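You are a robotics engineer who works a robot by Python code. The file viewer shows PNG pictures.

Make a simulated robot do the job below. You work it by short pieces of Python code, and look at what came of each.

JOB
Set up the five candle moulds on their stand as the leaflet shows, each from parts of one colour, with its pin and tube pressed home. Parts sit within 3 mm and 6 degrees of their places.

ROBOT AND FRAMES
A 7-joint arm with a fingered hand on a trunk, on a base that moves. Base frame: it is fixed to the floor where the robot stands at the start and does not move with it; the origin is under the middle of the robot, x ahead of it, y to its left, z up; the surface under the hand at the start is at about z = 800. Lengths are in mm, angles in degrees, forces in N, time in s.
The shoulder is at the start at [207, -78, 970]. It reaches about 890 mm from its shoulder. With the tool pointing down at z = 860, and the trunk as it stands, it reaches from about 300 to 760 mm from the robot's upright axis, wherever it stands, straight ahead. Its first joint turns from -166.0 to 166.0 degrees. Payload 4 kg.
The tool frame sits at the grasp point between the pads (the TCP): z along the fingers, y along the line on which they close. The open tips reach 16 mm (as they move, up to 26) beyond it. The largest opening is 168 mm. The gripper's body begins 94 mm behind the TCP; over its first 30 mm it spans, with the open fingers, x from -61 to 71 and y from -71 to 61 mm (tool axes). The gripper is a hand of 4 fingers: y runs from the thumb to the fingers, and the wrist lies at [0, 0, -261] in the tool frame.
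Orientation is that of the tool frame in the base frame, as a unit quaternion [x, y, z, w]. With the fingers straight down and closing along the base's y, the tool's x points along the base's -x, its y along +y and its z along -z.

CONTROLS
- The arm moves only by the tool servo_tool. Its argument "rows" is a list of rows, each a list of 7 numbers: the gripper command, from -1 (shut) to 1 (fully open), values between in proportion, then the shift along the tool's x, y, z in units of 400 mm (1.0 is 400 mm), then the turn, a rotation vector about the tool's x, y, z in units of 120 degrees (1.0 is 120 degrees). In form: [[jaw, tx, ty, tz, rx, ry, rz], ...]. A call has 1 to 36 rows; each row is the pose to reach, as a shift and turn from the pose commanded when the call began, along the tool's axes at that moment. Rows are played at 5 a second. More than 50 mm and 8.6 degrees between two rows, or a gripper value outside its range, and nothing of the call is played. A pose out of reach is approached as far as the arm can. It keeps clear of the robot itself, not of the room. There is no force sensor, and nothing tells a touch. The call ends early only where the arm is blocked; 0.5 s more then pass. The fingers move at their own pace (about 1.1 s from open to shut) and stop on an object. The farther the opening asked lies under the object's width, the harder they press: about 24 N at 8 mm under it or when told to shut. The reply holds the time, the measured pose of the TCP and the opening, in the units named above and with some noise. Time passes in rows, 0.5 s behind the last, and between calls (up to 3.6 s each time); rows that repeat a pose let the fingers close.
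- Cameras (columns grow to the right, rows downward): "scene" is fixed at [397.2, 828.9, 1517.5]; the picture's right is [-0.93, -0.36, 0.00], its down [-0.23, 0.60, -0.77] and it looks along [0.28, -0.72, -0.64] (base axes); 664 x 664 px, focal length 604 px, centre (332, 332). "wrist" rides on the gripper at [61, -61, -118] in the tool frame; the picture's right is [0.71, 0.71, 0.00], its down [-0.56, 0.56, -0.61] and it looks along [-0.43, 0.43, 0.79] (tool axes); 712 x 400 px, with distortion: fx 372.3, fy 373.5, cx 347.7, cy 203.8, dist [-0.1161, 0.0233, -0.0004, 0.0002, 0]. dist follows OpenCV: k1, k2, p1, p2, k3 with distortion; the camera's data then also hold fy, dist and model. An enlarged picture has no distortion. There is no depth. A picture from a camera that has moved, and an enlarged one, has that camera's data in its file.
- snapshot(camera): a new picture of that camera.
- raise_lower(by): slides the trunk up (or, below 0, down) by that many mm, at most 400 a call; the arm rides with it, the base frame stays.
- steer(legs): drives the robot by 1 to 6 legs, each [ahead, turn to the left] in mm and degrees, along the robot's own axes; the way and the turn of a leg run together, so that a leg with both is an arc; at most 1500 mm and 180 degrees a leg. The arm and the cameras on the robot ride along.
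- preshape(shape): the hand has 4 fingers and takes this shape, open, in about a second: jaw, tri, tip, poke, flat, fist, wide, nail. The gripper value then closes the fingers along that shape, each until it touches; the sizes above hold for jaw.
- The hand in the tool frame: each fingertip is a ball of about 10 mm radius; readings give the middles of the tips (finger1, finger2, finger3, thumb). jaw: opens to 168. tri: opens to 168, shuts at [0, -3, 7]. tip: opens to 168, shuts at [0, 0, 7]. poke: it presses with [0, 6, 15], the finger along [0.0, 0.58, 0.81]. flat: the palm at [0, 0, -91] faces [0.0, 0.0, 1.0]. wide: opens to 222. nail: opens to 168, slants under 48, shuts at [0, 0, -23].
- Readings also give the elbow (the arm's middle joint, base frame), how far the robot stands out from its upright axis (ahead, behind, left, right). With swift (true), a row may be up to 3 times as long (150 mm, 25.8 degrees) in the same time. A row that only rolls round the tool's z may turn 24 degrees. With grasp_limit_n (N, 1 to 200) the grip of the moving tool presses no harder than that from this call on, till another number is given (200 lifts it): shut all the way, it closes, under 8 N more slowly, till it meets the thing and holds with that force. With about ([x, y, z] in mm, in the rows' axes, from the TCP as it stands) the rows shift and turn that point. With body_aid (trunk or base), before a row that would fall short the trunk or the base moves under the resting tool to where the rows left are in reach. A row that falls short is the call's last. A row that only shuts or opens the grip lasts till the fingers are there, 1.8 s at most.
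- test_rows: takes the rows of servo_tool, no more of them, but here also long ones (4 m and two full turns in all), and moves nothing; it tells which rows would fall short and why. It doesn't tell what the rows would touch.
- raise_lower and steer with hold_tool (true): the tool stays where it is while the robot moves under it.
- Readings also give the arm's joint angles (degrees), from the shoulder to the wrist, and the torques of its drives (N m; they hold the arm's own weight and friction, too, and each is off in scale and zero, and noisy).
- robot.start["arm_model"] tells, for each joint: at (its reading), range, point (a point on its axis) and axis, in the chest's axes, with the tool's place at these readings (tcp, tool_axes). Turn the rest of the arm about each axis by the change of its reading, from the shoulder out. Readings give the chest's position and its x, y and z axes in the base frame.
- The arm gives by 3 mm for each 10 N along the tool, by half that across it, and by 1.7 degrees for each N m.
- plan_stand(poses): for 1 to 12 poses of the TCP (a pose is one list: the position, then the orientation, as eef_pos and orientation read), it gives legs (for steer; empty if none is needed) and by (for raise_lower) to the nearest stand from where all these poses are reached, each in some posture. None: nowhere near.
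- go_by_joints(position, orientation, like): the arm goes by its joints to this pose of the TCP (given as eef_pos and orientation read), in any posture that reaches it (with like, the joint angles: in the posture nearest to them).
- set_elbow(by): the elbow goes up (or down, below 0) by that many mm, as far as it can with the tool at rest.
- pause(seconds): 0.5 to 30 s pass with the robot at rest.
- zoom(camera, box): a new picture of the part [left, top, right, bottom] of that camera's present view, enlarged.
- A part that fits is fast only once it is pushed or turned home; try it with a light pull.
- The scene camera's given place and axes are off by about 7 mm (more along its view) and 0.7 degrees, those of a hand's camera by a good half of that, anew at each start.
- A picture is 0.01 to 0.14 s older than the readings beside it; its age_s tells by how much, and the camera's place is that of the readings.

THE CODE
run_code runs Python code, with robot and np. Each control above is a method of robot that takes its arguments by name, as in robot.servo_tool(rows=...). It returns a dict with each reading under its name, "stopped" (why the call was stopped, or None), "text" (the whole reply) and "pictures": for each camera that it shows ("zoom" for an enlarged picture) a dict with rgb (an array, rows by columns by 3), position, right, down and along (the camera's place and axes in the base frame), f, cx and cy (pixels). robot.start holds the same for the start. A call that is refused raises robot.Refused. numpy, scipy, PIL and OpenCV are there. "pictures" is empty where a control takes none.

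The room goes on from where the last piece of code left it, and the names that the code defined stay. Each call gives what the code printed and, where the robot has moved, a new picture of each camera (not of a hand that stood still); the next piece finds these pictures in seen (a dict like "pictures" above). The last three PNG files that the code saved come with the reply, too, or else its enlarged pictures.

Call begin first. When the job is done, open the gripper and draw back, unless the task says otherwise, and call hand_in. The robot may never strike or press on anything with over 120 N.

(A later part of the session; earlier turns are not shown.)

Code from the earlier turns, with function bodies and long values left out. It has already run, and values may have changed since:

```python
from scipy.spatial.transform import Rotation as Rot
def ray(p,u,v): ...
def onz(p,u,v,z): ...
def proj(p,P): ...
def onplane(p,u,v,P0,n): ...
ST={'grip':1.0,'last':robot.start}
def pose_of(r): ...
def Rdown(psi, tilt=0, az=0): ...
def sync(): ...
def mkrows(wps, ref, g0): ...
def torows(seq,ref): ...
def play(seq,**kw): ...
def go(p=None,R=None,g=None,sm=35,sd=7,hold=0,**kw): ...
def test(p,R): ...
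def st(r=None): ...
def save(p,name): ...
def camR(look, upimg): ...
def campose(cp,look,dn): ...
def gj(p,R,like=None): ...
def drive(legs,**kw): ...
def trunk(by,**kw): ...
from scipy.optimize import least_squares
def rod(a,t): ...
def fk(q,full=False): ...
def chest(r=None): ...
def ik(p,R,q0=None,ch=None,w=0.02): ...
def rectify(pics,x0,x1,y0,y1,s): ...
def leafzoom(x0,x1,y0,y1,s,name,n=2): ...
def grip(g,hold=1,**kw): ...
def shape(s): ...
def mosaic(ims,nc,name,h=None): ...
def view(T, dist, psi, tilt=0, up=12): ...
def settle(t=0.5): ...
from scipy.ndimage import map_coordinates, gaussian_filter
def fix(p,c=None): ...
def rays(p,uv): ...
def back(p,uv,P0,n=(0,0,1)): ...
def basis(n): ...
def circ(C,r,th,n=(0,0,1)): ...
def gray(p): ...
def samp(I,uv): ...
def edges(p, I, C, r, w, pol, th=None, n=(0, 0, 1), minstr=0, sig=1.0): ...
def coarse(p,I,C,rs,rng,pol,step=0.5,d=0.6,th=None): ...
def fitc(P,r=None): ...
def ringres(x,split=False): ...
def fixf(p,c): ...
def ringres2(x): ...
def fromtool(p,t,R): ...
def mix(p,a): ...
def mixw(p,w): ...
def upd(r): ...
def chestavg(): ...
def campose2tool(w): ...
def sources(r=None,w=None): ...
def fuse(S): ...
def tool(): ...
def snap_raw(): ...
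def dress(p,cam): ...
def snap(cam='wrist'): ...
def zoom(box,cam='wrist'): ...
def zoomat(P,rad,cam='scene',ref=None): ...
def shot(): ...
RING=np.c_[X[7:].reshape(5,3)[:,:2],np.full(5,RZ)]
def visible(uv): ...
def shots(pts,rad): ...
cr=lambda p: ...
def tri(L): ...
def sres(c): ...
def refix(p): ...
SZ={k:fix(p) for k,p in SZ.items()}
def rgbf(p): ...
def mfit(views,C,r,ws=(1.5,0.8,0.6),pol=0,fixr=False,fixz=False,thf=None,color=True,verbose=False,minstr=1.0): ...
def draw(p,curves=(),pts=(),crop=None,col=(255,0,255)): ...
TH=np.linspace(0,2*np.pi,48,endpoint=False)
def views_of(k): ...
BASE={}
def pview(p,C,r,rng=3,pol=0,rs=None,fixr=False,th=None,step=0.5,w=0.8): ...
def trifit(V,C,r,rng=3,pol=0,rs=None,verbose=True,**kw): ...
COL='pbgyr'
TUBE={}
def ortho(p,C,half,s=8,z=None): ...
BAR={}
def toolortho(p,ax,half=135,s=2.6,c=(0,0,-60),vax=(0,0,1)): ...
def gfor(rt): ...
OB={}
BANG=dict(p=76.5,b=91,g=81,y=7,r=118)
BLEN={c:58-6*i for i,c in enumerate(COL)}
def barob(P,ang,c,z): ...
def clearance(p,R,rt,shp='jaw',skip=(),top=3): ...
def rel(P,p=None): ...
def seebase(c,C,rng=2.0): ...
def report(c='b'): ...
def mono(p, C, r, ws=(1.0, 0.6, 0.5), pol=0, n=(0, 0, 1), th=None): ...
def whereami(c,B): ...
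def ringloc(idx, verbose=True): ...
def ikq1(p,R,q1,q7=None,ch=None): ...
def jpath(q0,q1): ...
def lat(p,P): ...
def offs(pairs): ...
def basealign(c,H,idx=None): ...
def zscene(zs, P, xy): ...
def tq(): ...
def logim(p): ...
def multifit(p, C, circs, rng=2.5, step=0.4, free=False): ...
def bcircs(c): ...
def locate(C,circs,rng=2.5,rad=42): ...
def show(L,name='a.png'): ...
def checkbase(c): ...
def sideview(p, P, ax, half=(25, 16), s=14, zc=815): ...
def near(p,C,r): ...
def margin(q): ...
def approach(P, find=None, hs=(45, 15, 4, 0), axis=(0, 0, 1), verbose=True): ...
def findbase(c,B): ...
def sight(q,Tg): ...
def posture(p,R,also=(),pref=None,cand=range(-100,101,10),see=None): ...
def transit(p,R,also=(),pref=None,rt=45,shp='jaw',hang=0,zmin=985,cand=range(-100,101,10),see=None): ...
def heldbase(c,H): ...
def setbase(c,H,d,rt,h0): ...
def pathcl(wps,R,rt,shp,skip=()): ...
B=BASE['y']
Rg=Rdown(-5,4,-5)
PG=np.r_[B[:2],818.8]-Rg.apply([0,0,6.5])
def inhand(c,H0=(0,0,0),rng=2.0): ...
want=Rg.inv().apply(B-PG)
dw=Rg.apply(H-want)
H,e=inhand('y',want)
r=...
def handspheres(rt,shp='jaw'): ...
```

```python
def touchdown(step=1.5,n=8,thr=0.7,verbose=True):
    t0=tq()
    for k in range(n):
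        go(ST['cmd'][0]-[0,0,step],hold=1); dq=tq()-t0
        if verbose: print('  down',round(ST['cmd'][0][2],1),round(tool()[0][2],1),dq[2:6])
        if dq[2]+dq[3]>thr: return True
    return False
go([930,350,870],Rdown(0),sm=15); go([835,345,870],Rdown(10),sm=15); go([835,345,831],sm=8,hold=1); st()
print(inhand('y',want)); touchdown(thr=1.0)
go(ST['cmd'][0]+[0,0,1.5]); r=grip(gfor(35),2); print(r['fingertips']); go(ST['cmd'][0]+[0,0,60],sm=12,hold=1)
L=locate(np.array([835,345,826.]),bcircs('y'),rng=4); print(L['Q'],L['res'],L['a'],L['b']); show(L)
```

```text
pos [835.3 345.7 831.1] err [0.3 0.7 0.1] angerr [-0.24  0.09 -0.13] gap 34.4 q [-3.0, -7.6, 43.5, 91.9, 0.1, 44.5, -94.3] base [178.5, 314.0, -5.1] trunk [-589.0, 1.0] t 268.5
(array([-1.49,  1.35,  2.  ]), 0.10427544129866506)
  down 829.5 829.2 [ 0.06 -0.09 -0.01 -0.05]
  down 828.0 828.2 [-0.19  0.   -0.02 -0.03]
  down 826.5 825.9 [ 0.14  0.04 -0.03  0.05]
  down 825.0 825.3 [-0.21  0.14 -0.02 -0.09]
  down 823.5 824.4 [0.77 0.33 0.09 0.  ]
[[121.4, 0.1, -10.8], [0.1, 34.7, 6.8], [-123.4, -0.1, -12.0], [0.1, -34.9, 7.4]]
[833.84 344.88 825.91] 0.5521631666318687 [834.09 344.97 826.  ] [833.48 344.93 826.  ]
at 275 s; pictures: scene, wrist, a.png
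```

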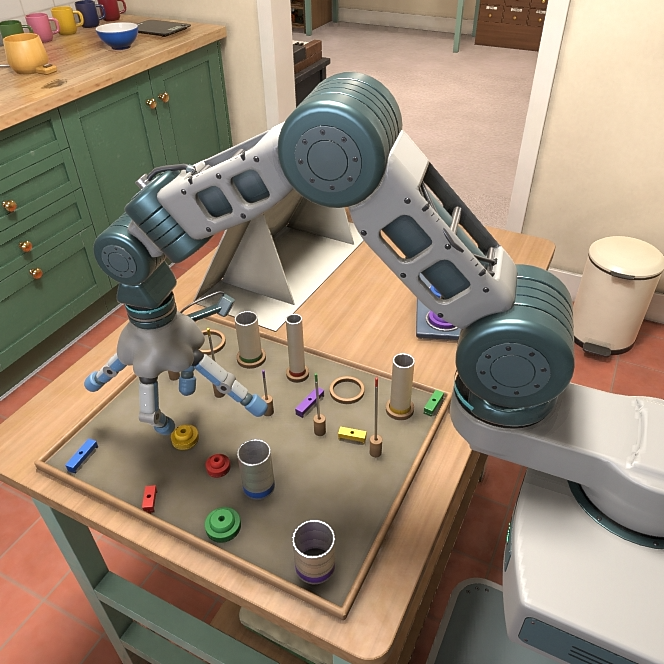

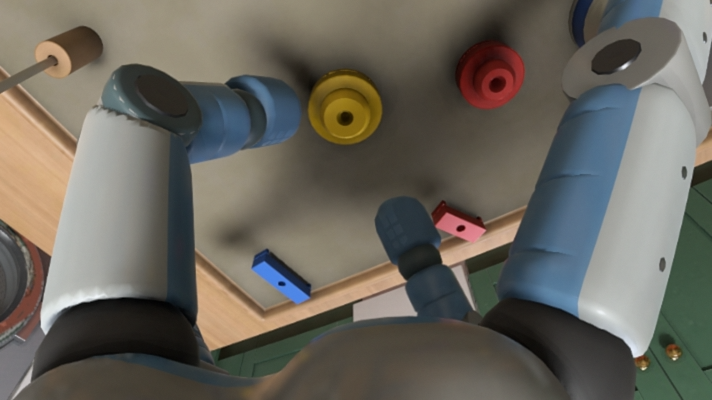

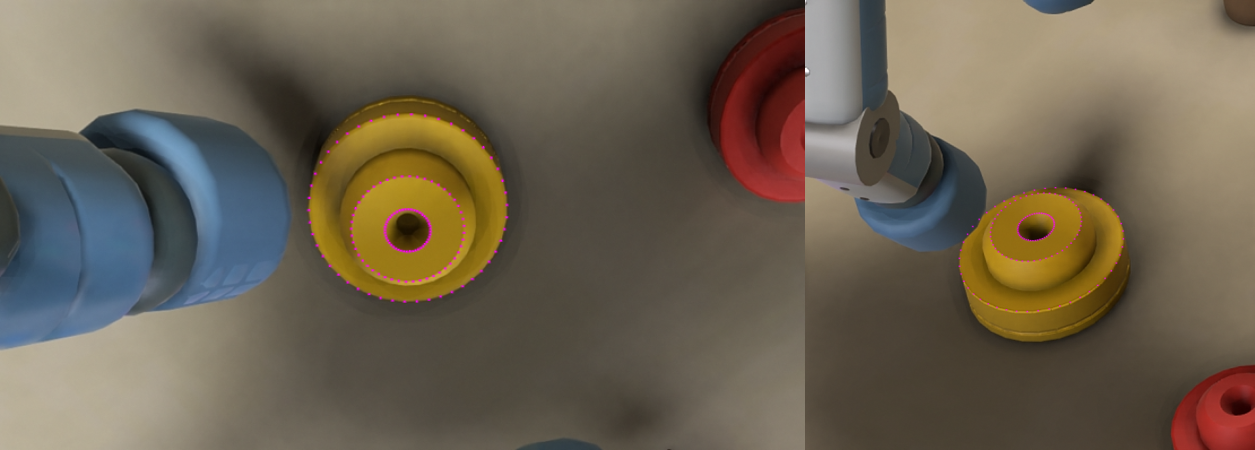

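```python
BASE['y']=L['Q'].copy(); OB['base_y']=[(*BASE['y'][:2],20,818),(*BASE['y'][:2],14,826)]
B=BASE['g']
for ax in (-35,-30,-25,-20,10,15,20,25):
    for tilt in (0,6,12):
        R=Rdown(ax-90,tilt,ax-90); p=np.r_[B[:2],818.8]-R.apply([0,0,6.5]); print(ax,tilt,clearance(p,R,36,'tip2',skip=['base_g']))
res=[]
for x in range(560,860,20):
    for y in range(300,460,20):
        for ps in range(-180,0,15):
            res.append((clearance([x,y,826],Rdown(ps),20,'tip2',skip=['bar_b','base_g'],top=1)[0],x,y,ps))
print(sorted(res)[::-1][:12])
```

```text
-35 0 [(-4.6, 'tube_b'), (-0.9, 'rim'), (30.1, 'base_r')]
-35 6 [(-4.7, 'tube_b'), (-0.8, 'rim'), (31.2, 'base_r')]
-35 12 [(-4.9, 'tube_b'), (-0.8, 'rim'), (32.0, 'base_r')]
-30 0 [(-10.4, 'tube_b'), (2.0, 'rim'), (32.6, 'base_r')]
-30 6 [(-10.8, 'tube_b'), (2.0, 'rim'), (33.8, 'base_r')]
-30 12 [(-11.0, 'tube_b'), (1.5, 'rim'), (34.5, 'base_r')]
-25 0 [(-16.7, 'tube_b'), (4.8, 'rim'), (35.6, 'base_r')]
-25 6 [(-17.0, 'tube_b'), (4.5, 'rim'), (36.5, 'base_r')]
-25 12 [(-17.2, 'tube_b'), (3.7, 'rim'), (37.3, 'base_r')]
-20 0 [(-23.2, 'tube_b'), (7.7, 'rim'), (34.1, 'tube_p')]
-20 6 [(-23.6, 'tube_b'), (7.1, 'rim'), (37.1, 'tube_p')]
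-20 12 [(-23.6, 'tube_b'), (6.2, 'rim'), (40.3, 'base_r')]
10 0 [(-8.5, 'tube_b'), (7.7, 'rim'), (10.8, 'base_r')]
10 6 [(-8.7, 'tube_b'), (7.1, 'rim'), (13.4, 'base_r')]
10 12 [(-8.9, 'tube_b'), (6.3, 'rim'), (18.9, 'base_r')]
15 0 [(-2.4, 'tube_b'), (2.5, 'base_r'), (4.8, 'rim')]
15 6 [(-2.5, 'tube_b'), (4.4, 'rim'), (6.3, 'base_r')]
15 12 [(-2.7, 'tube_b'), (3.6, 'rim'), (12.3, 'base_r')]
20 0 [(-5.7, 'base_r'), (2.0, 'rim'), (3.7, 'tube_b')]
20 6 [(0.6, 'base_r'), (2.0, 'rim'), (3.6, 'tube_b')]
20 12 [(1.5, 'rim'), (3.4, 'tube_b'), (6.0, 'base_r')]
25 0 [(-10.7, 'base_r'), (-0.8, 'rim'), (9.8, 'tube_b')]
25 6 [(-7.0, 'base_r'), (-0.7, 'rim'), (9.8, 'tube_b')]
25 12 [(-0.7, 'rim'), (1.8, 'base_r'), (9.4, 'tube_b')]
[((14.9, 'rim'), 560, 360, -30), ((14.7, 'pin_y'), 780, 300, -180), ((14.5, 'tube_b'), 760, 320, -75), ((13.1, 'rim'), 780, 420, -105), ((12.8, 'bar_r'), 800, 420, -105), ((11.6, 'rim'), 760, 420, -105), ((11.1, 'bar_r'), 780, 420, -90), ((10.1, 'base_y'), 820, 420, -105), ((9.8, 'rim'), 560, 380, -150), ((9.4, 'tube_b'), 680, 440, -120), ((9.0, 'hold_p'), 800, 320, -150), ((8.8, 'bar_y'), 620, 320, -90)]
at 275 s; pictures: none, as the robot has not moved
```

```python
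TR={c:24.6-3*i for i,c in enumerate(COL)}; TL={c:60+15*i for i,c in enumerate(COL)}
def findtube(c,Tp):
    def f():
        z=zoomat(Tp,45,'wrist'); C,r,e,n=pview(z,Tp,TR[c],rng=2.5,pol=-1,fixr=True); ST['pic']=draw(z,[circ(C,r,TH)]); return C-Tp
    return f
Tp=TUBE['b'][0].copy(); Tp[2]=881.3; PG=Tp-[0,0,8]
print([(ps,clearance(PG,Rdown(ps),37,skip=['tube_b'],top=1)) for ps in range(-90,1,15)])
for xy in ((605,355),(610,365),(600,365)):
    print(xy,[(ps,clearance([*xy,PG[2]],Rdown(ps),37,skip=['tube_b'],top=1)[0]) for ps in range(-90,1,15)])
```

```text
[(-90, [(33.6, 'base_r')]), (-75, [(35.9, 'base_r')]), (-60, [(40.5, 'base_r')]), (-45, [(39.6, 'base_g')]), (-30, [(35.5, 'base_g')]), (-15, [(33.7, 'base_g')]), (0, [(33.6, 'base_r')])]
(605, 355) [(-90, (30.2, 'pin_r')), (-75, (27.1, 'pin_g')), (-60, (24.4, 'pin_g')), (-45, (24.2, 'pin_r')), (-30, (14.7, 'pin_r')), (-15, (17.4, 'pin_r')), (0, (30.2, 'pin_r'))]
(610, 365) [(-90, (26.9, 'tube_p')), (-75, (22.4, 'tube_p')), (-60, (22.9, 'tube_p')), (-45, (28.3, 'tube_p')), (-30, (25.7, 'pin_r')), (-15, (28.1, 'pin_r')), (0, (26.9, 'tube_p'))]
(600, 365) [(-90, (22.2, 'tube_p')), (-75, (19.5, 'tube_p')), (-60, (21.8, 'tube_p')), (-45, (28.4, 'tube_p')), (-30, (23.6, 'pin_r')), (-15, (22.2, 'pin_r')), (0, (22.2, 'tube_p'))]
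at 275 s; pictures: none, as the robot has not moved
```

```python
go(ST['cmd'][0]*[1,1,0]+[0,0,1030],sm=25)
shape('jaw'); grip(gfor(37),2)
Rg=Rdown(-50); transit([*PG[:2],1020],Rg,[(PG,Rg)],pref=40);st()
approach(PG,findtube('b',Tp),hs=(60,25,0)); st(); im0=ST['pic']
r=grip(-1,3,grasp_limit_n=10); print(r['finger_gap'],r['fingertips'])
def tubeinhand(c,H0):
    t,R=tool(); C=t+R.apply(H0); z=zoomat(C,45,'wrist'); C,r,e,n=pview(z,C,TR[c],rng=2.5,pol=-1,fixr=True); Q,e=mono(z,C,TR[c],pol=-1); ST['pic']=draw(z,[circ(Q,TR[c],TH)]); return rel(Q,z),e
print(tubeinhand('b',[0,0,-8]))
r=go(ST['cmd'][0]+[0,0,15],sm=4,hold=1); print(r['finger_gap'],r['fingertips'],tubeinhand('b',[0,0,-8]))
mosaic([im0,ST['pic']],2,'a.png')
```

```text
posture [array([ 30., -63.,  10., 102.,   0.,  68., -12.]), array([ 30., -63.,  25., 114.,   0.,  41., -12.])] 6 path [ 691.66  343.78 1020.      0.  ] [ 834.27  381.23 1029.01    0.07] (87.8, 'pin_y') None
pos [ 691.8  380.6 1020.4] err [ 0.14 -0.63  0.4 ] angerr [-0.2  -0.16 -0.05] gap 52.4 q [29.8, -62.8, 9.8, 102.8, 0.5, 67.4, -12.5] base [178.5, 314.0, -5.1] trunk [-589.0, 1.0] t 281.8
 h 60 err [-0.54  0.76  0.88] seen [0.   0.09 0.  ] tq [-11.81  -3.99   0.13   0.07]
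 h 25 err [ 0.97 -1.02 -1.34] seen [-1.51  0.2   0.  ] tq [-12.13  -3.75   0.05   0.  ]
 h 0 err [ 1.27 -0.1  -0.29] seen [-1.53  1.07  0.  ] tq [-12.31  -3.65   0.08  -0.01]
pos [691.4 381.7 872.6] err [-0.19  0.59 -0.66] angerr [0.  0.  0.1] gap 52.4 q [30.4, -63.5, 25.5, 113.6, 0.2, 40.9, -12.2] base [178.5, 314.0, -5.1] trunk [-589.0, 1.0] t 285.7
38.9 [[29.3, 0.1, 6.5], [0.0, 28.9, 5.6], [-28.7, 0.1, 7.2], [-0.1, -28.7, 7.1]]
(array([-1.11,  1.56, -5.84]), 0.08079814257311213)
39.4 [[29.3, 0.1, 6.5], [0.0, 28.9, 5.6], [-28.7, 0.1, 7.2], [0.7, -28.0, 6.2]] (array([ 0.05, -0.19, -9.75]), 0.04692173808001954)
at 288 s; pictures: scene, wrist, a.png
```

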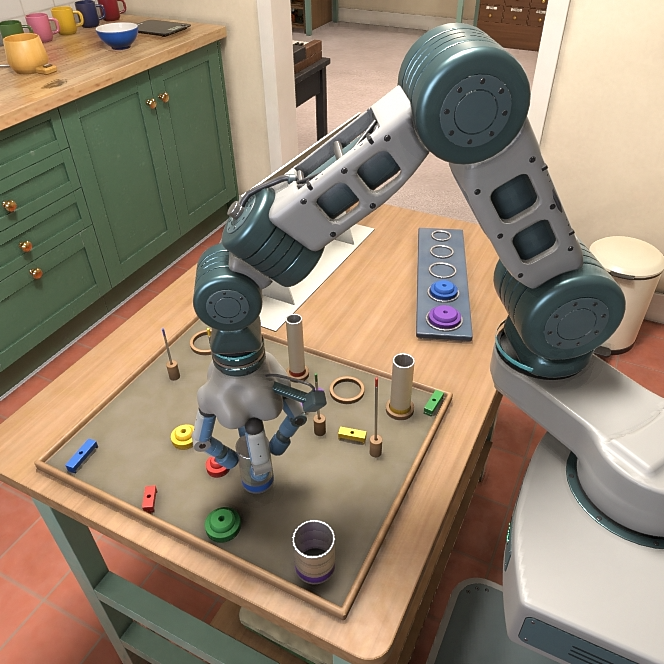

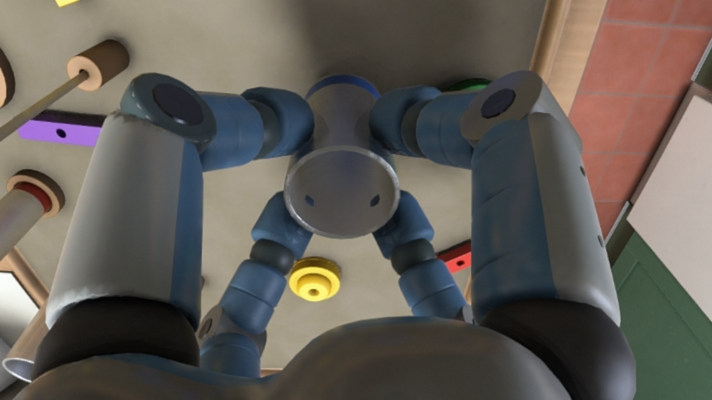

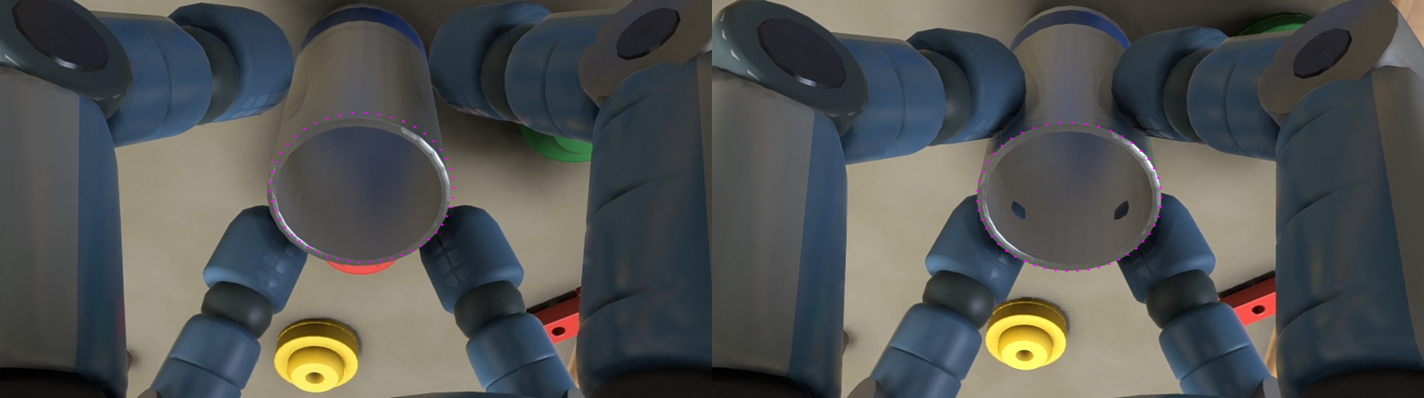

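```python
go([610,365,ST['cmd'][0][2]],Rdown(-45),sm=12); go([610,365,877],sm=5,hold=1); st()
touchdown(thr=0.9)
go(ST['cmd'][0]+[0,0,1.5]); r=grip(gfor(37),2); go(ST['cmd'][0]+[0,0,70],sm=12,hold=1)
def rimcircs(c): return [(TR[c]-0.05,0),(TR[c]-1.5,0)]
L=locate(np.array([610,365,881.5]),rimcircs('b'),rng=3); print(L['Q'],L['res'],L['a'],L['b']); show(L)
```

```text
pos [610.2 365.  877.5] err [0.2 0.  0.5] angerr [ 0.    0.   -0.18] gap 39.4 q [34.5, -73.0, 14.0, 130.7, 0.0, 35.3, -11.3] base [178.5, 314.0, -5.1] trunk [-589.0, 1.0] t 291.2
  down 875.5 875.6 [-0.03  0.08 -0.01  0.  ]
  down 874.0 874.4 [-0.29 -0.01 -0.03  0.04]
  down 872.5 872.4 [-0.37  0.12  0.02  0.  ]
  down 871.0 871.9 [ 0.62  0.01 -0.08 -0.04]
  down 869.5 871.4 [ 1.58  0.46 -0.05 -0.13]
[609.27 365.3  881.4 ] 0.9971115023983026 [608.68 365.38 881.5 ] [609.75 365.15 881.5 ]
at 297 s; pictures: scene, wrist, a.png
```

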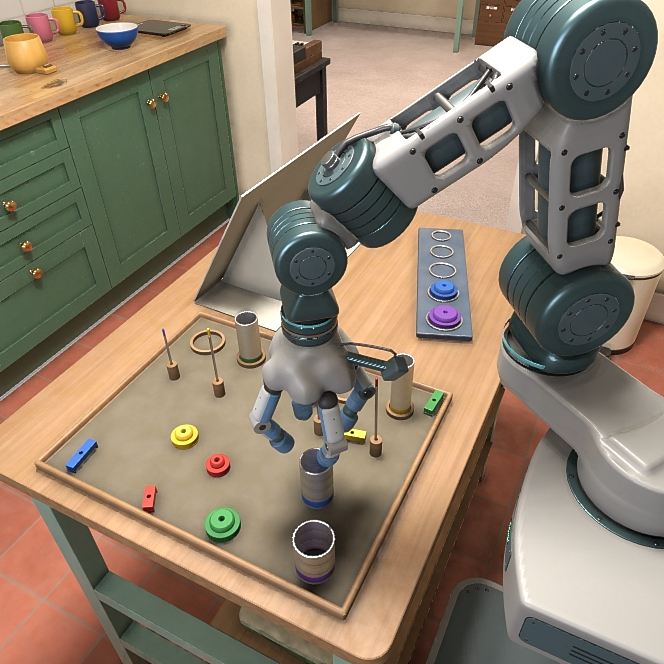

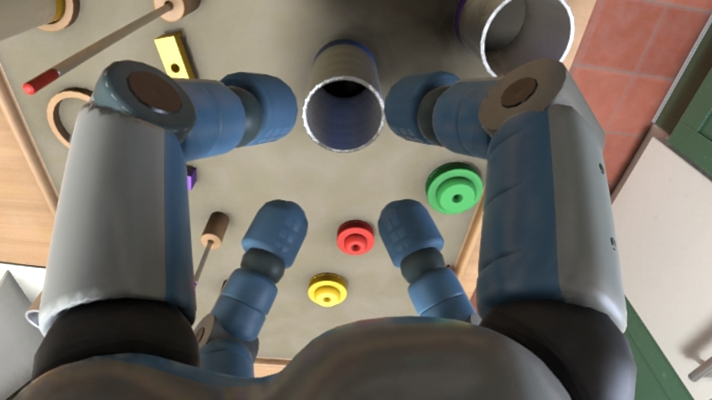

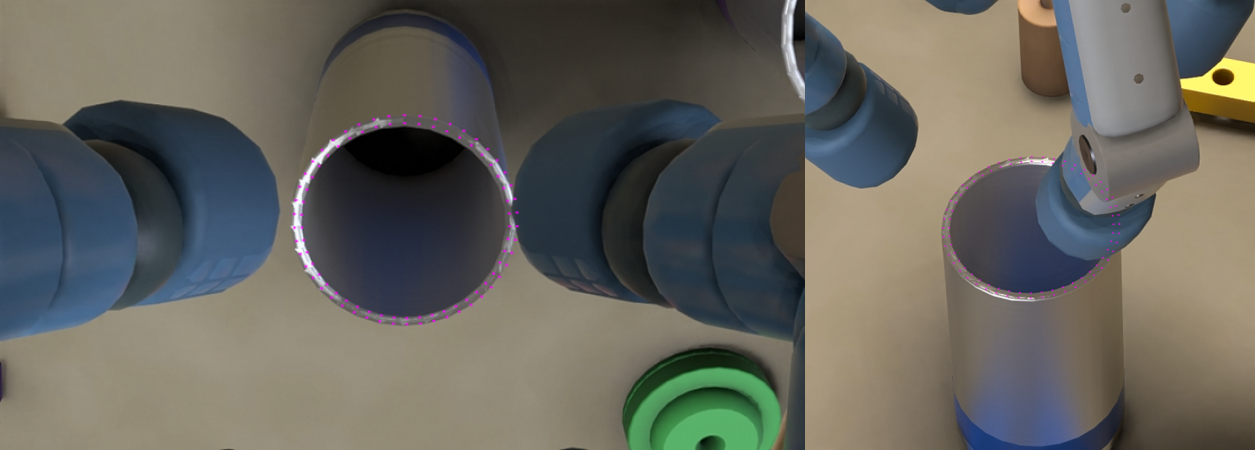

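```python
TUBE['b']=(np.array([609.6,365.2,881.5]),21.6); OB['tube_b']=[(609.6,365.2,21.7,882)]
B=BASE['g']; PG=np.r_[B[:2],825.3]
print([(ps,clearance(PG,Rdown(ps),37,'tip2',skip=['base_g'],top=2)) for ps in (-110,-100,-95,-90,80,85)])
Rg=Rdown(-97)
go(ST['cmd'][0]*[1,1,0]+[0,0,1030],sm=25); shape('tip'); grip(gfor(37),2)
transit([*PG[:2],1020],Rg,[(PG,Rg)],pref=20,shp='tip');st()
approach(PG,findbase('g',B),hs=(45,15,4))
want=Rg.inv().apply(B-PG); H,e=inhand('g',[0,0,3.5]); dw=Rg.apply(H-want); print(want,H,dw); save(ST['pic'],'a.png')
```

```text
[(-110, [(7.5, 'rim'), (24.0, 'tube_b')]), (-100, [(13.8, 'rim'), (28.9, 'tube_p')]), (-95, [(17.0, 'rim'), (27.9, 'tube_p')]), (-90, [(13.9, 'rim'), (26.2, 'base_r')]), (80, [(13.8, 'rim'), (28.9, 'tube_p')]), (85, [(17.0, 'rim'), (27.9, 'tube_p')])]
posture [array([ 10., -47.,  10., 102.,   0.,  68.,  39.]), array([ 10., -47.,  33., 113.,   0.,  34.,  39.])] 5 path [ 609.68  364.65 1020.      0.  ] [ 705.87  455.17 1028.21    0.11] (81.2, 'pin_r') None
pos [ 706.3  455.5 1019.8] err [ 0.43  0.33 -0.2 ] angerr [ 0.25  0.07 -0.22] gap 54.9 q [8.8, -44.7, 9.7, 102.9, -0.5, 67.3, 38.7] base [178.5, 314.0, -5.1] trunk [-589.0, 1.0] t 303.6
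 h 45 err [-0.93  1.54 -0.46] seen [-0.1  -0.35  0.  ] tq [-12.78  -3.48   0.    -0.04]
 h 15 err [ 1.09 -0.86  0.53] seen [0.55 0.13 0.  ] tq [-12.93  -3.4    0.03   0.06]
 h 4 err [-0.15 -0.07 -0.22] seen [ 0.25 -0.17  0.  ] tq [-13.44  -2.96   0.09  -0.01]
[ 0.    0.   -0.53] [-0.27  0.48  4.09] [ 0.44 -0.32 -4.62]
at 309 s; pictures: scene, wrist, a.png
```

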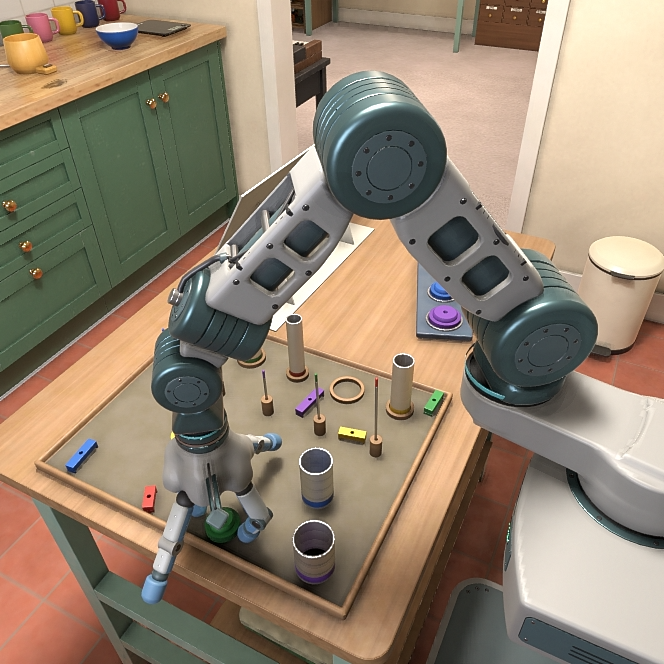

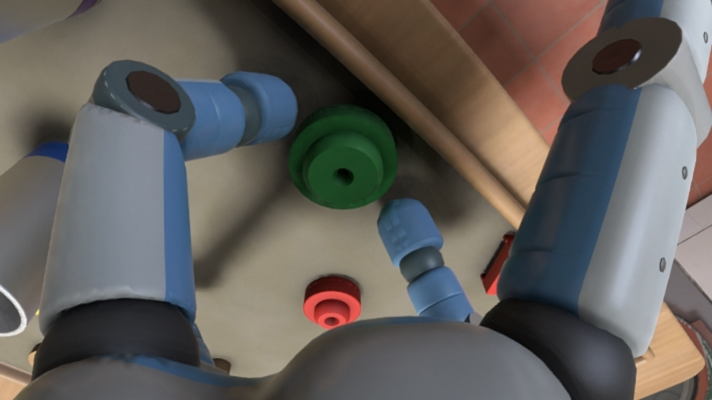

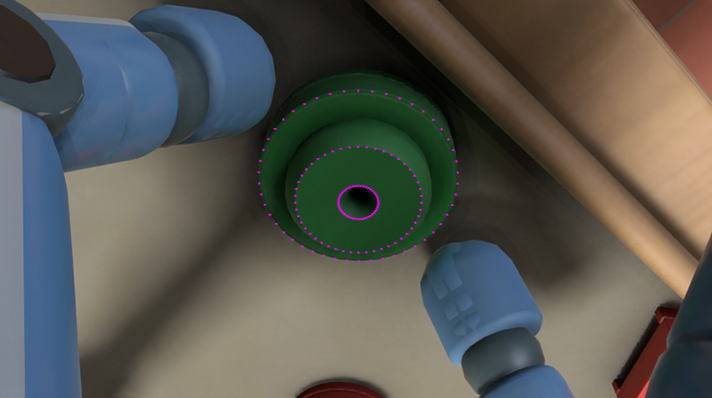

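```python
go(ST['cmd'][0]+dw,sm=5,hold=1); print(inhand('g',want),tq())
r=grip(-1,4,grasp_limit_n=10); print(r['finger_gap'],r['fingertips'],inhand('g',want))
r=go(ST['cmd'][0]+[0,0,25],sm=4,hold=1); H,e=inhand('g',want); print(r['finger_gap'],r['fingertips'],H,e)
r=go(ST['cmd'][0]*[1,1,0]+[0,0,1020],sm=20,hold=1); H,e=inhand('g',want); print(r['finger_gap'],r['fingertips'],H,e)
save(ST['pic'],'a.png'); OB['base_g']=[]
```

```text
(array([ 0.64, -1.16, -0.15]), 0.05739092276924751) [ -1.     0.63 -13.    -3.27  -0.06   0.11  -0.08]
42.8 [[108.6, -0.4, -0.3], [-0.9, 27.9, 6.0], [-110.3, -0.6, -1.3], [0.6, -31.2, 6.0]] (array([ 1.12, -1.75, -1.12]), 0.07641351842886479)
42.8 [[98.0, 0.5, 5.5], [-0.9, 27.9, 6.0], [-98.9, 0.6, 4.2], [0.6, -31.2, 6.0]] [ 1.08 -1.72 -0.84] 0.06772823351981216
43.2 [[98.0, 0.5, 5.5], [-0.9, 27.9, 6.0], [-98.9, 0.6, 4.2], [0.6, -31.2, 6.0]] [ 1.05 -1.62 -0.54] 0.06999263317657789
at 315 s; pictures: scene, wrist, a.png
```

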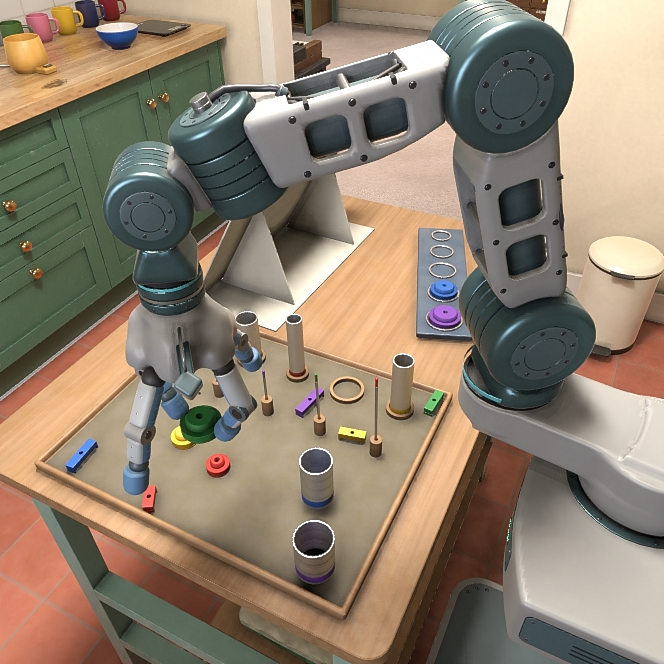

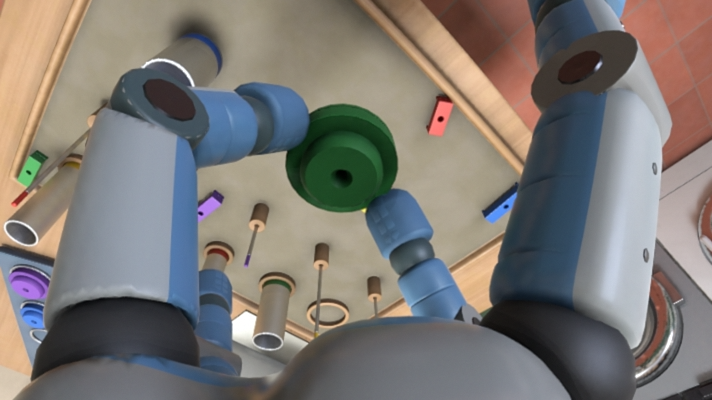

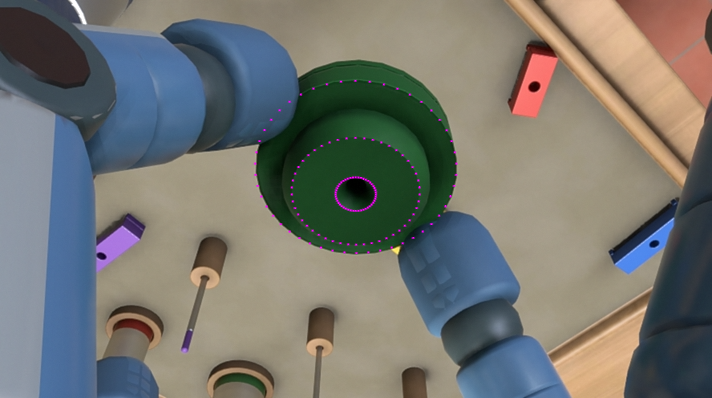

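```python
Rp=Rdown(-30); print(clearance([*RING[2][:2],834],Rp,37,'tip2'))
transit([620,230,1030],Rdown(-60),pref=40,shp='tip2')
transit([*RING[2][:2],1020],Rp,[([*RING[2][:2],835],Rp)],see=RING[2],shp='tip2');st()
go(np.r_[(RING[2]-Rp.apply(H))[:2],850],sm=20,hold=1);st()
d,zw,zs=basealign('g',H)
```

```text
[(17.9, 'base_b'), (74.2, 'base_p'), (81.9, 'leaf')]
posture [array([ 50., -66.,  -5., 117.,   0.,  67., -19.])] 6 path [ 620.    230.   1019.21    0.  ] [ 705.25  453.43 1030.      0.36] (67.8, 'pin_r') None
posture [array([  50.,    3.,   34.,   68.,   -0.,   78., -118.]), array([  50.,    3.,   49.,   81.,   -0.,   50., -118.])] 0 path [ 579.12 -219.01 1020.      0.  ] [ 685.6   229.99 1039.04    0.23] (57.1, 'leaf') 90
pos [ 578.8 -218.7 1020. ] err [-0.32  0.31  0.  ] angerr [ 0.02 -0.36 -0.13] gap 42.5 q [49.8, 3.6, 33.6, 67.9, -1.2, 78.4, -117.1] base [178.6, 314.0, -5.1] trunk [-589.0, 1.0] t 319.4
pos [ 579.9 -219.1  851.5] err [-0.94 -0.96  1.5 ] angerr [ 0.    0.   -0.13] gap 42.8 q [49.3, 3.8, 46.6, 81.2, 0.1, 52.3, -118.0] base [178.5, 314.0, -5.1] trunk [-589.0, 1.0] t 321.7
  mono [-0.78 -0.78 32.38] scene [-0.92  1.2  32.38] tri [-0.41 -0.6  31.39] res 0.48 inhand [ 0.66 -1.44 -0.76] 0.07 0.13
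  ring 1 [ 42.23 -42.11   0.  ] 0.14 7
  ring 2 [ 0.27 -1.32  0.  ] 0.07 51
  ring 3 [ 0.35 -1.12  0.  ] 0.05 25
offset [-0.76  0.52]
at 322 s; pictures: scene, wrist, a.png
```

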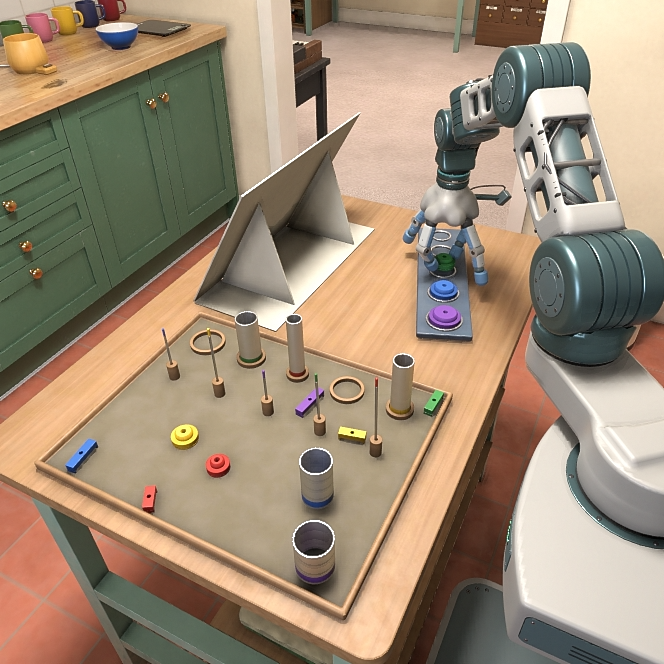

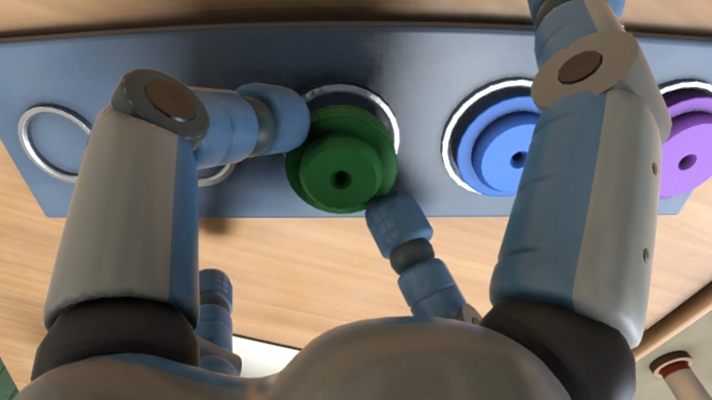

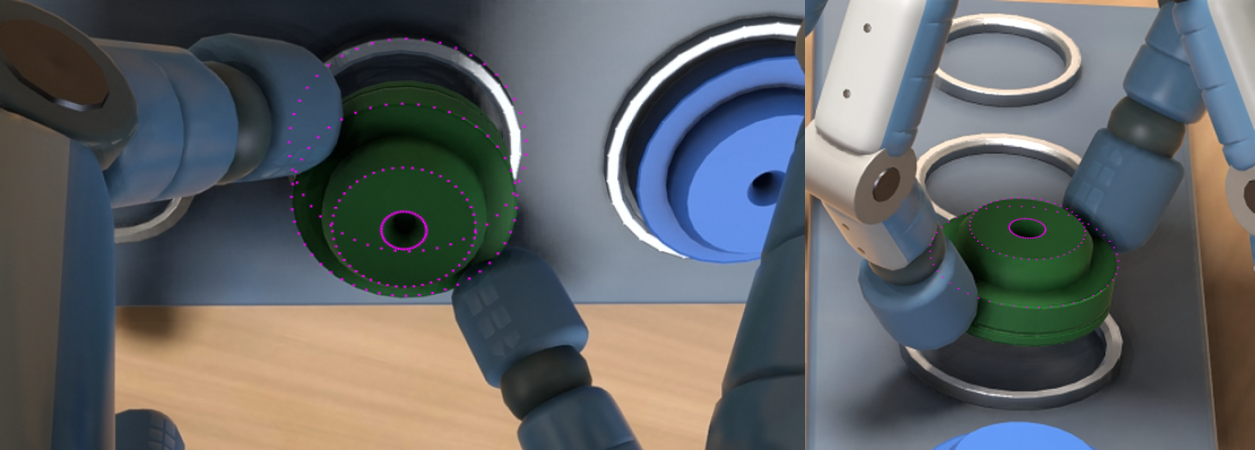

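```python
setbase('g',H,d,37,32.0)
```

```text
mono [ 1.35 -0.16 21.17] scene [ 1.22  0.39 21.17] tri [ 1.39 -0.11 20.92] res 0.21 inhand [ 0.49 -0.69 -0.55] 0.07 0.11
  ring 1 [ 0.21 -0.66  0.  ] 0.08 60
  ring 2 [ 0.26 -0.79  0.  ] 0.06 63
  ring 3 [ 0.28 -0.5   0.  ] 0.05 28
offset [1.23 0.53]
838.5 838.37 top 19.13 lat 0.48 [-0.39  0.08  0.34 -0.23  0.02 -0.03  0.  ]
836.5 836.92 top 17.91 lat 0.9 [-0.02 -0.05  0.04 -0.18 -0.03 -0.04  0.  ]
834.5 834.63 top 15.94 lat 0.32 [ 0.05 -0.03  0.9  -0.09  0.14  0.09  0.02]
832.5 834.22 top 15.91 lat 0.46 [ 0.05  0.17  1.75  0.45 -0.04 -0.06  0.01]
g top-ring [ 0.43 -0.29 15.83] 0.09 scene [ 0.42 -0.27 15.8 ] wrist [ 0.49 -0.29 15.8 ]
at 329 s; pictures: scene, wrist, a.png
```

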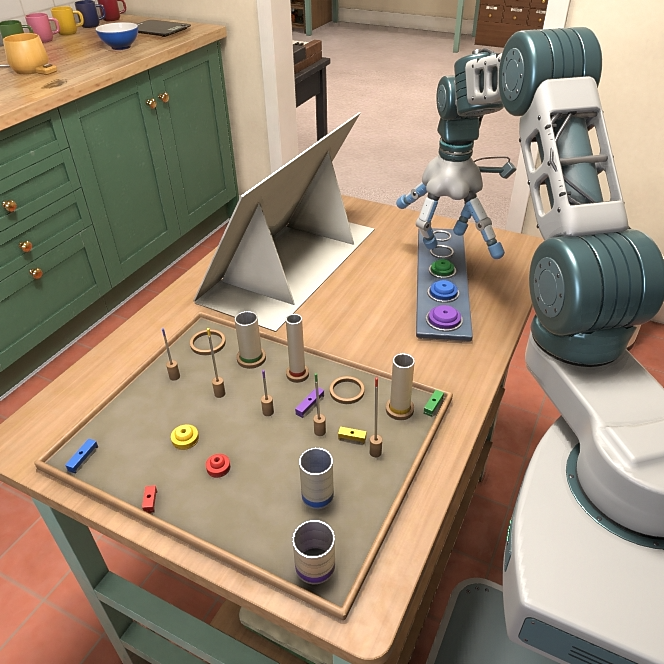

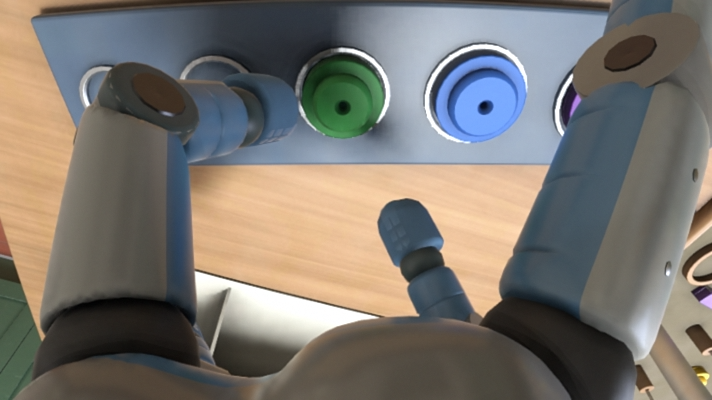

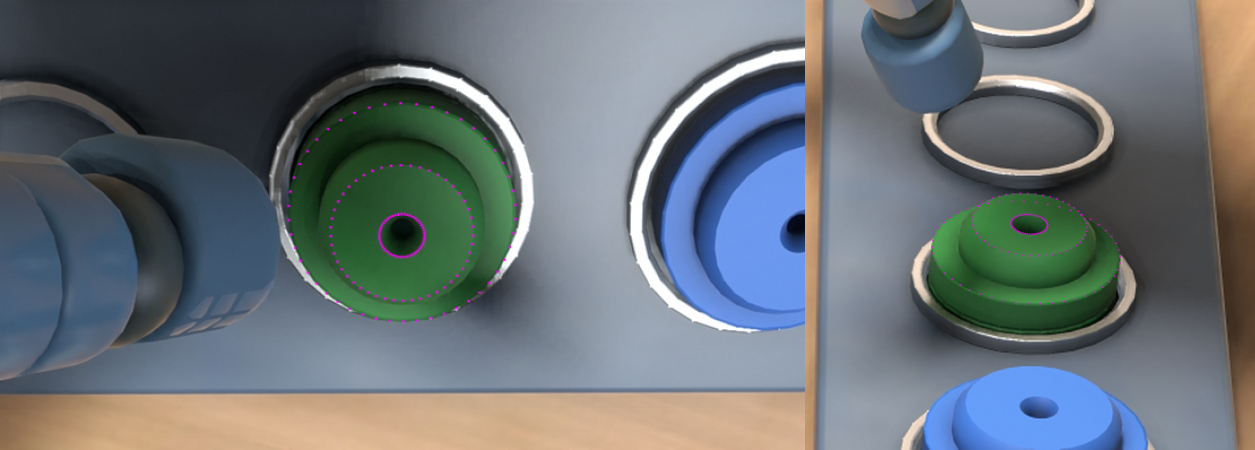

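```python
def seg(a,b,n): 
    a=np.array(a,float);b=np.array(b,float); t=np.linspace(0,1,n)[:,None]; return np.c_[a+(b-a)*t,np.tile((b-a)/np.linalg.norm(b-a),(n,1))]
def ring3(r,z,n=40,th=None):
    th=np.linspace(0,2*np.pi,n,endpoint=False) if th is None else th; return np.c_[r*np.cos(th),r*np.sin(th),np.full(len(th),z),-np.sin(th),np.cos(th),0*th]
def barmodel(c):
    L=BLEN[c]/2-0.1;w=6.85
    return np.r_[ring3(3.08,0,40),seg([-L+1,w,0],[L-1,w,0],30),seg([-L+1,-w,0],[L-1,-w,0],30),seg([L,-w+1,0],[L,w-1,0],14),seg([-L,-w+1,0],[-L,w-1,0],14)]
def gradimg(p,sig=1.0):
    if '_g' not in p: I=logim(p); p['_g']=np.stack([gaussian_filter(I[...,k],sig) for k in range(3)],-1)
    return p['_g']
def normals(p,P,Tn):
    uv=proj(p,P); t=proj(p,P+Tn*0.1)-uv; nn=np.c_[t[:,1],-t[:,0]]; nn/=np.linalg.norm(nn,axis=1)[:,None]+1e-12
    return uv,nn,p['f']/((P-p['position'])@p['along'])
def findedges(p,P,Tn,w,minstr=0.6):
    uv,nn,sc=normals(p,P,Tn); s=np.linspace(-w,w,int(w*2*16)+1); UV=uv[:,None]+s[None,:,None]*(nn*sc[:,None])[:,None]; G=gradimg(p)
    g=np.sqrt(sum(np.gradient(samp(G[...,k],UV),axis=1)**2 for k in range(3)))/((s[1]-s[0])*sc[:,None]); g=gaussian_filter(np.nan_to_num(g,nan=-1),(0,1))
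    k=g.argmax(1); ok=(k>0)&(k<len(s)-1)&(g.max(1)>minstr); return UV[np.arange(len(P)),k],nn,sc,ok
def score(p,P,Tn):
    uv,nn,sc=normals(p,P,Tn); G=gradimg(p); d=nn*sc[:,None]*0.35
    v=np.sqrt(sum((samp(G[...,k],uv+d)-samp(G[...,k],uv-d))**2 for k in range(3))); return np.sqrt(np.clip(np.nan_to_num(v),0,25))
def shapefit(views,model,t,R,dof=(1,1,0,0,0,1),rng=0,arng=0,ws=(0.8,0.6,0.45),prior=None):
    t=np.array(t,float); mods=lambda t,R:[model(p,t,R) if callable(model) else model for p in views]; dof=np.array(dof,bool)
    if rng>0:
        g=np.arange(-rng,rng+.01,0.4); D=np.array([[x,y,0] for x in g for y in g]); best=(-1,)
        for a in np.arange(-arng,arng+.01,1.5):
            Ra=Rot.from_euler('z',a,degrees=True)*R; S=0
            for p,M in zip(views,mods(t,Ra)):
                P=(t+Ra.apply(M[:,:3]))[None]+D[:,None]; S=S+score(p,P.reshape(-1,3),np.tile(Ra.apply(M[:,3:]),(len(D),1))).reshape(len(D),-1).mean(1)
            if S.max()>best[0]: best=(S.max(),t+D[S.argmax()],Ra)
        t,R=best[1:]
    for w in ws:
        Ms=mods(t,R); E=[findedges(p,t+R.apply(M[:,:3]),R.apply(M[:,3:]),w) for p,M in zip(views,Ms)]
        def un(x):
            y=np.zeros(6); y[dof]=x; return t+y[:3],Rot.from_rotvec(np.radians(y[3:]))*R
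        def f(x):
            tt,RR=un(x); return np.concatenate([(((proj(p,tt+RR.apply(M[:,:3]))-uv)*nn).sum(1)/sc)[ok] for p,M,(uv,nn,sc,ok) in zip(views,Ms,E)]+[x*0.01])
        s=least_squares(f,np.zeros(dof.sum()),loss='cauchy',f_scale=0.12); t,R=un(s.x)
    return t,R,float(np.median(np.abs(s.fun)))
def drawm(p,model,t,R):
    M=model(p,t,R) if callable(model) else model; return draw(p,[t+R.apply(M[:,:3])])
Rz=lambda a:Rot.from_euler('z',a,degrees=True)
def ang(R): return np.degrees(np.arctan2(*R.apply([1,0,0])[1::-1]))
for c in COL:
    t,R,e=shapefit([SZ['bar_'+c]],barmodel(c),np.r_[BAR[c][:2],820],Rz(BANG[c]),rng=1.2,arng=3); print(c,t,ang(R),e); BANG[c]=ang(R)
B=np.r_[BAR['b'][:2],820]; Rg=Rdown(BANG['b']-180,3.5,1); PG=np.r_[B[:2],819.2]-Rg.apply([0,0,6.5]); print(PG)
wps=[[860,420,1020],[915,425,915],PG+[0,0,45],PG]
print(pathcl(wps,Rg,24,'tip2',['bar_b']),[ikq1(w,Rg,-15) for w in wps])
go(ST['cmd'][0]*[1,1,0]+[0,0,1020],sm=25); r=grip(gfor(24),2); print(r['fingertips'])
transit([620,230,1030],Rdown(-60),pref=30,shp='tip')
transit(wps[0],Rg,[(PG,Rg)],shp='tip',cand=(-15,));st()
go(wps[1],sm=20)
def findbar(c,B,a):
    def f():
        z=zoomat(B,42,'wrist'); t,R,e=shapefit([z],barmodel(c),B,Rz(a),rng=2.4,arng=1.5); ST['pic']=drawm(z,barmodel(c),t,R); print('   angle',round(ang(R),1),round(e,2)); return t-B
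    return f
approach(PG,findbar('b',B,BANG['b']),hs=(45,15,5)); st(); save(ST['pic'],'a.png'); print(ST['last']['fingertips'])
```

```text
p [686.46 212.78 820.  ] 76.41295708547145 0.0625466977274931
b [953.73 429.69 820.  ] 91.06421534074434 0.0564246969540183
g [504.09 144.8  820.  ] 80.63542275346619 0.013445545773159087
y [600.51 253.26 820.  ] 6.715596098122429 0.10866509459848435
r [817.8  456.91 820.  ] 117.57178841250472 0.05772886384939167
[953.22 429.62 825.69]
[(53.7, 'pin_b'), (43.6, 'rim'), (10.2, 'rim')] [(array([-15.  ,  -0.76,  30.38,  73.27,   2.02,  72.89,   7.76]), np.float64(8.448326654688776e-06)), (array([-15.  ,  -0.05,  50.46,  60.49,   1.34,  65.59,   7.77]), np.float64(3.9079434957676315e-06)), (array([-15.  ,   0.11,  68.75,  35.45,   1.78,  72.33,   7.12]), np.float64(7.188043257748089e-06)), (array([-15.  ,   0.17,  73.3 ,  35.81,   1.4 ,  67.42,   7.47]), np.float64(4.426614449197099e-06))]
[[123.9, 0.3, -12.3], [0.3, 23.7, 6.4], [-123.2, -0.3, -11.9], [0.4, -22.7, 7.1]]
posture [array([ 50., -66.,  -5., 118.,   0.,  67., -19.])] 7 path [ 578.72 -220.02 1021.11    0.  ] [ 687.02  230.   1039.49    0.12] (56.0, 'leaf') None
posture [array([-15.,  -1.,  30.,  73.,   2.,  73.,   8.]), array([-15.,   0.,  73.,  36.,   1.,  67.,   7.])] 20 path [ 619.49  230.06 1020.      0.23] [ 860.    420.   1036.85    3.5 ] (77.6, 'pin_r') None
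pos [ 859.5  420.1 1019.7] err [-0.5  0.1 -0.3] angerr [ 0.05  0.18 -0.09] gap 28.2 q [-12.7, -4.0, 30.5, 73.2, 2.0, 73.0, 8.7] base [178.5, 314.0, -5.1] trunk [-589.0, 1.0] t 336.7
   angle 91.0 0.06
 h 45 err [-1.98  0.63  0.49] seen [1.47 0.41 0.  ] tq [-19.74  -4.66   0.12  -0.07]
   angle 91.0 0.07
 h 15 err [-0.62 -0.52 -0.1 ] seen [ 1.55 -0.34  0.  ] tq [-20.25  -4.69   0.03  -0.08]
   angle 91.0 0.06
 h 5 err [0.36 0.03 0.04] seen [1.5  0.36 0.  ] tq [-20.14  -4.51   0.06  -0.11]
pos [955.9 430.3 830.7] err [0.31 0.98 0.44] angerr [-0.03  0.09 -0.01] gap 28.2 q [-13.7, -1.5, 73.9, 33.8, 1.4, 69.0, 7.8] base [178.5, 314.0, -5.1] trunk [-589.0, 1.0] t 342.0
[[123.9, 0.3, -12.3], [-0.2, 23.3, 6.8], [-124.2, -0.1, -12.7], [0.5, -24.1, 6.3]]
at 342 s; pictures: scene, wrist, a.png
```

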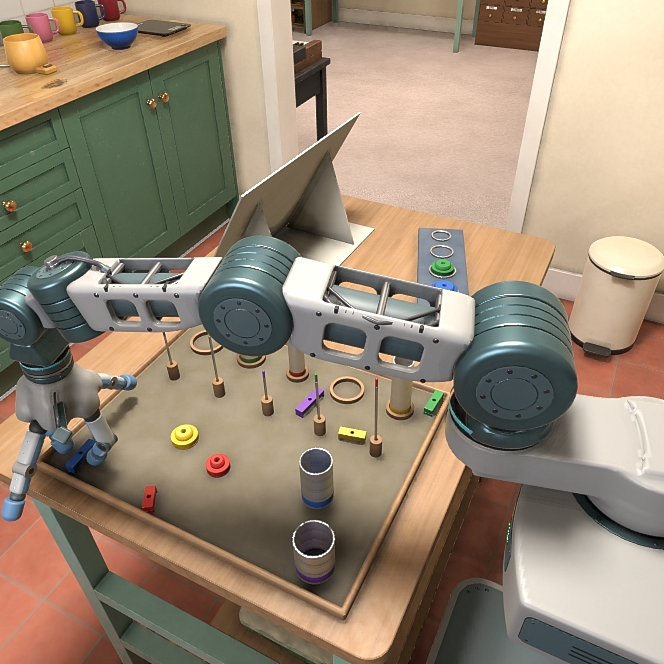

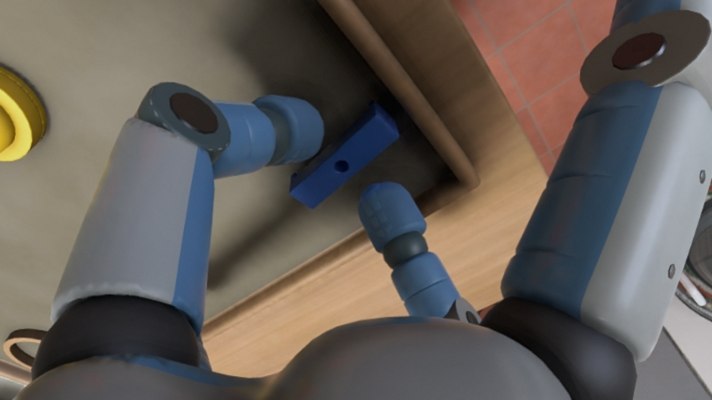

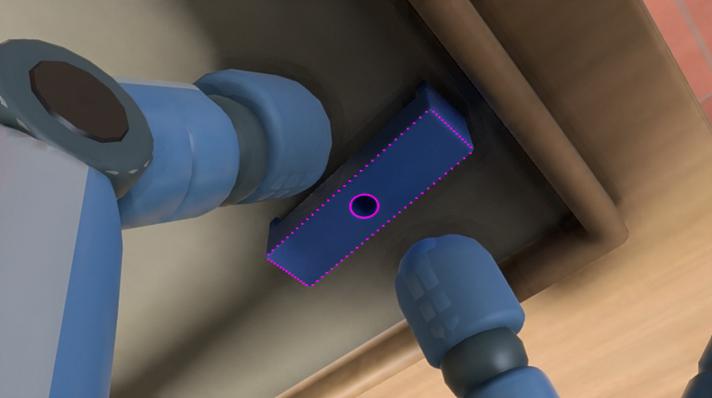

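```python
def barinhand(c,H0,a,rng=1.6):
    t,R=tool(); C=t+R.apply(H0); z=zoomat(C,42,'wrist'); M=barmodel(c)
    t1,R1,e=shapefit([z],M,C,Rz(a),dof=(1,1,1,0,0,1),rng=rng,arng=3); t1,R1,e=shapefit([z],M,t1,R1,dof=(1,1,1,1,1,1))
    ST['pic']=drawm(z,M,t1,R1); return rel(t1,z),R1.apply([0,0,1]),round(ang(R1),1),round(e,2)
go(ST['cmd'][0]-[0.3,0,2],hold=1); touchdown(step=1.2,thr=0.8)
go(ST['cmd'][0]+[0,0,1.0],hold=1); print(barinhand('b',[0,0,5],BANG['b']))
r=grip(-1,4,grasp_limit_n=8); print(r['finger_gap'],r['fingertips'],barinhand('b',[0,0,5],BANG['b']))
r=go(ST['cmd'][0]+[0,0,10],sm=3,hold=1); print(r['finger_gap'],r['fingertips'],barinhand('b',[0,0,5],BANG['b']))
mosaic([ST['pic'],zoomat(B,60)],2,'a.png',h=450)
```

```text
down 827.1 827.3 [ 0.19  0.39  0.18 -0.12]
  down 825.9 825.4 [ 0.1  -0.03  0.14 -0.07]
  down 824.7 825.2 [ 1.09  0.47  0.05 -0.04]
(array([ 1.59, -2.09,  2.17]), array([ 0.04, -0.02,  1.  ]), np.float64(91.7), 0.05)
11.9 [[103.4, 0.0, 2.0], [0.0, 13.9, 6.4], [-103.0, 0.1, 2.1], [0.0, -14.4, 5.8]] (array([-1.42,  1.05,  5.98]), array([-0.07,  0.  ,  1.  ]), np.float64(90.7), 0.09)
11.9 [[98.3, -0.3, 4.6], [0.0, 13.9, 6.4], [-97.1, 0.0, 5.5], [0.0, -14.4, 5.8]] (array([-1.64,  1.36,  6.69]), array([-0.08, -0.  ,  1.  ]), np.float64(90.8), 0.1)
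at 348 s; pictures: scene, wrist, a.png
```

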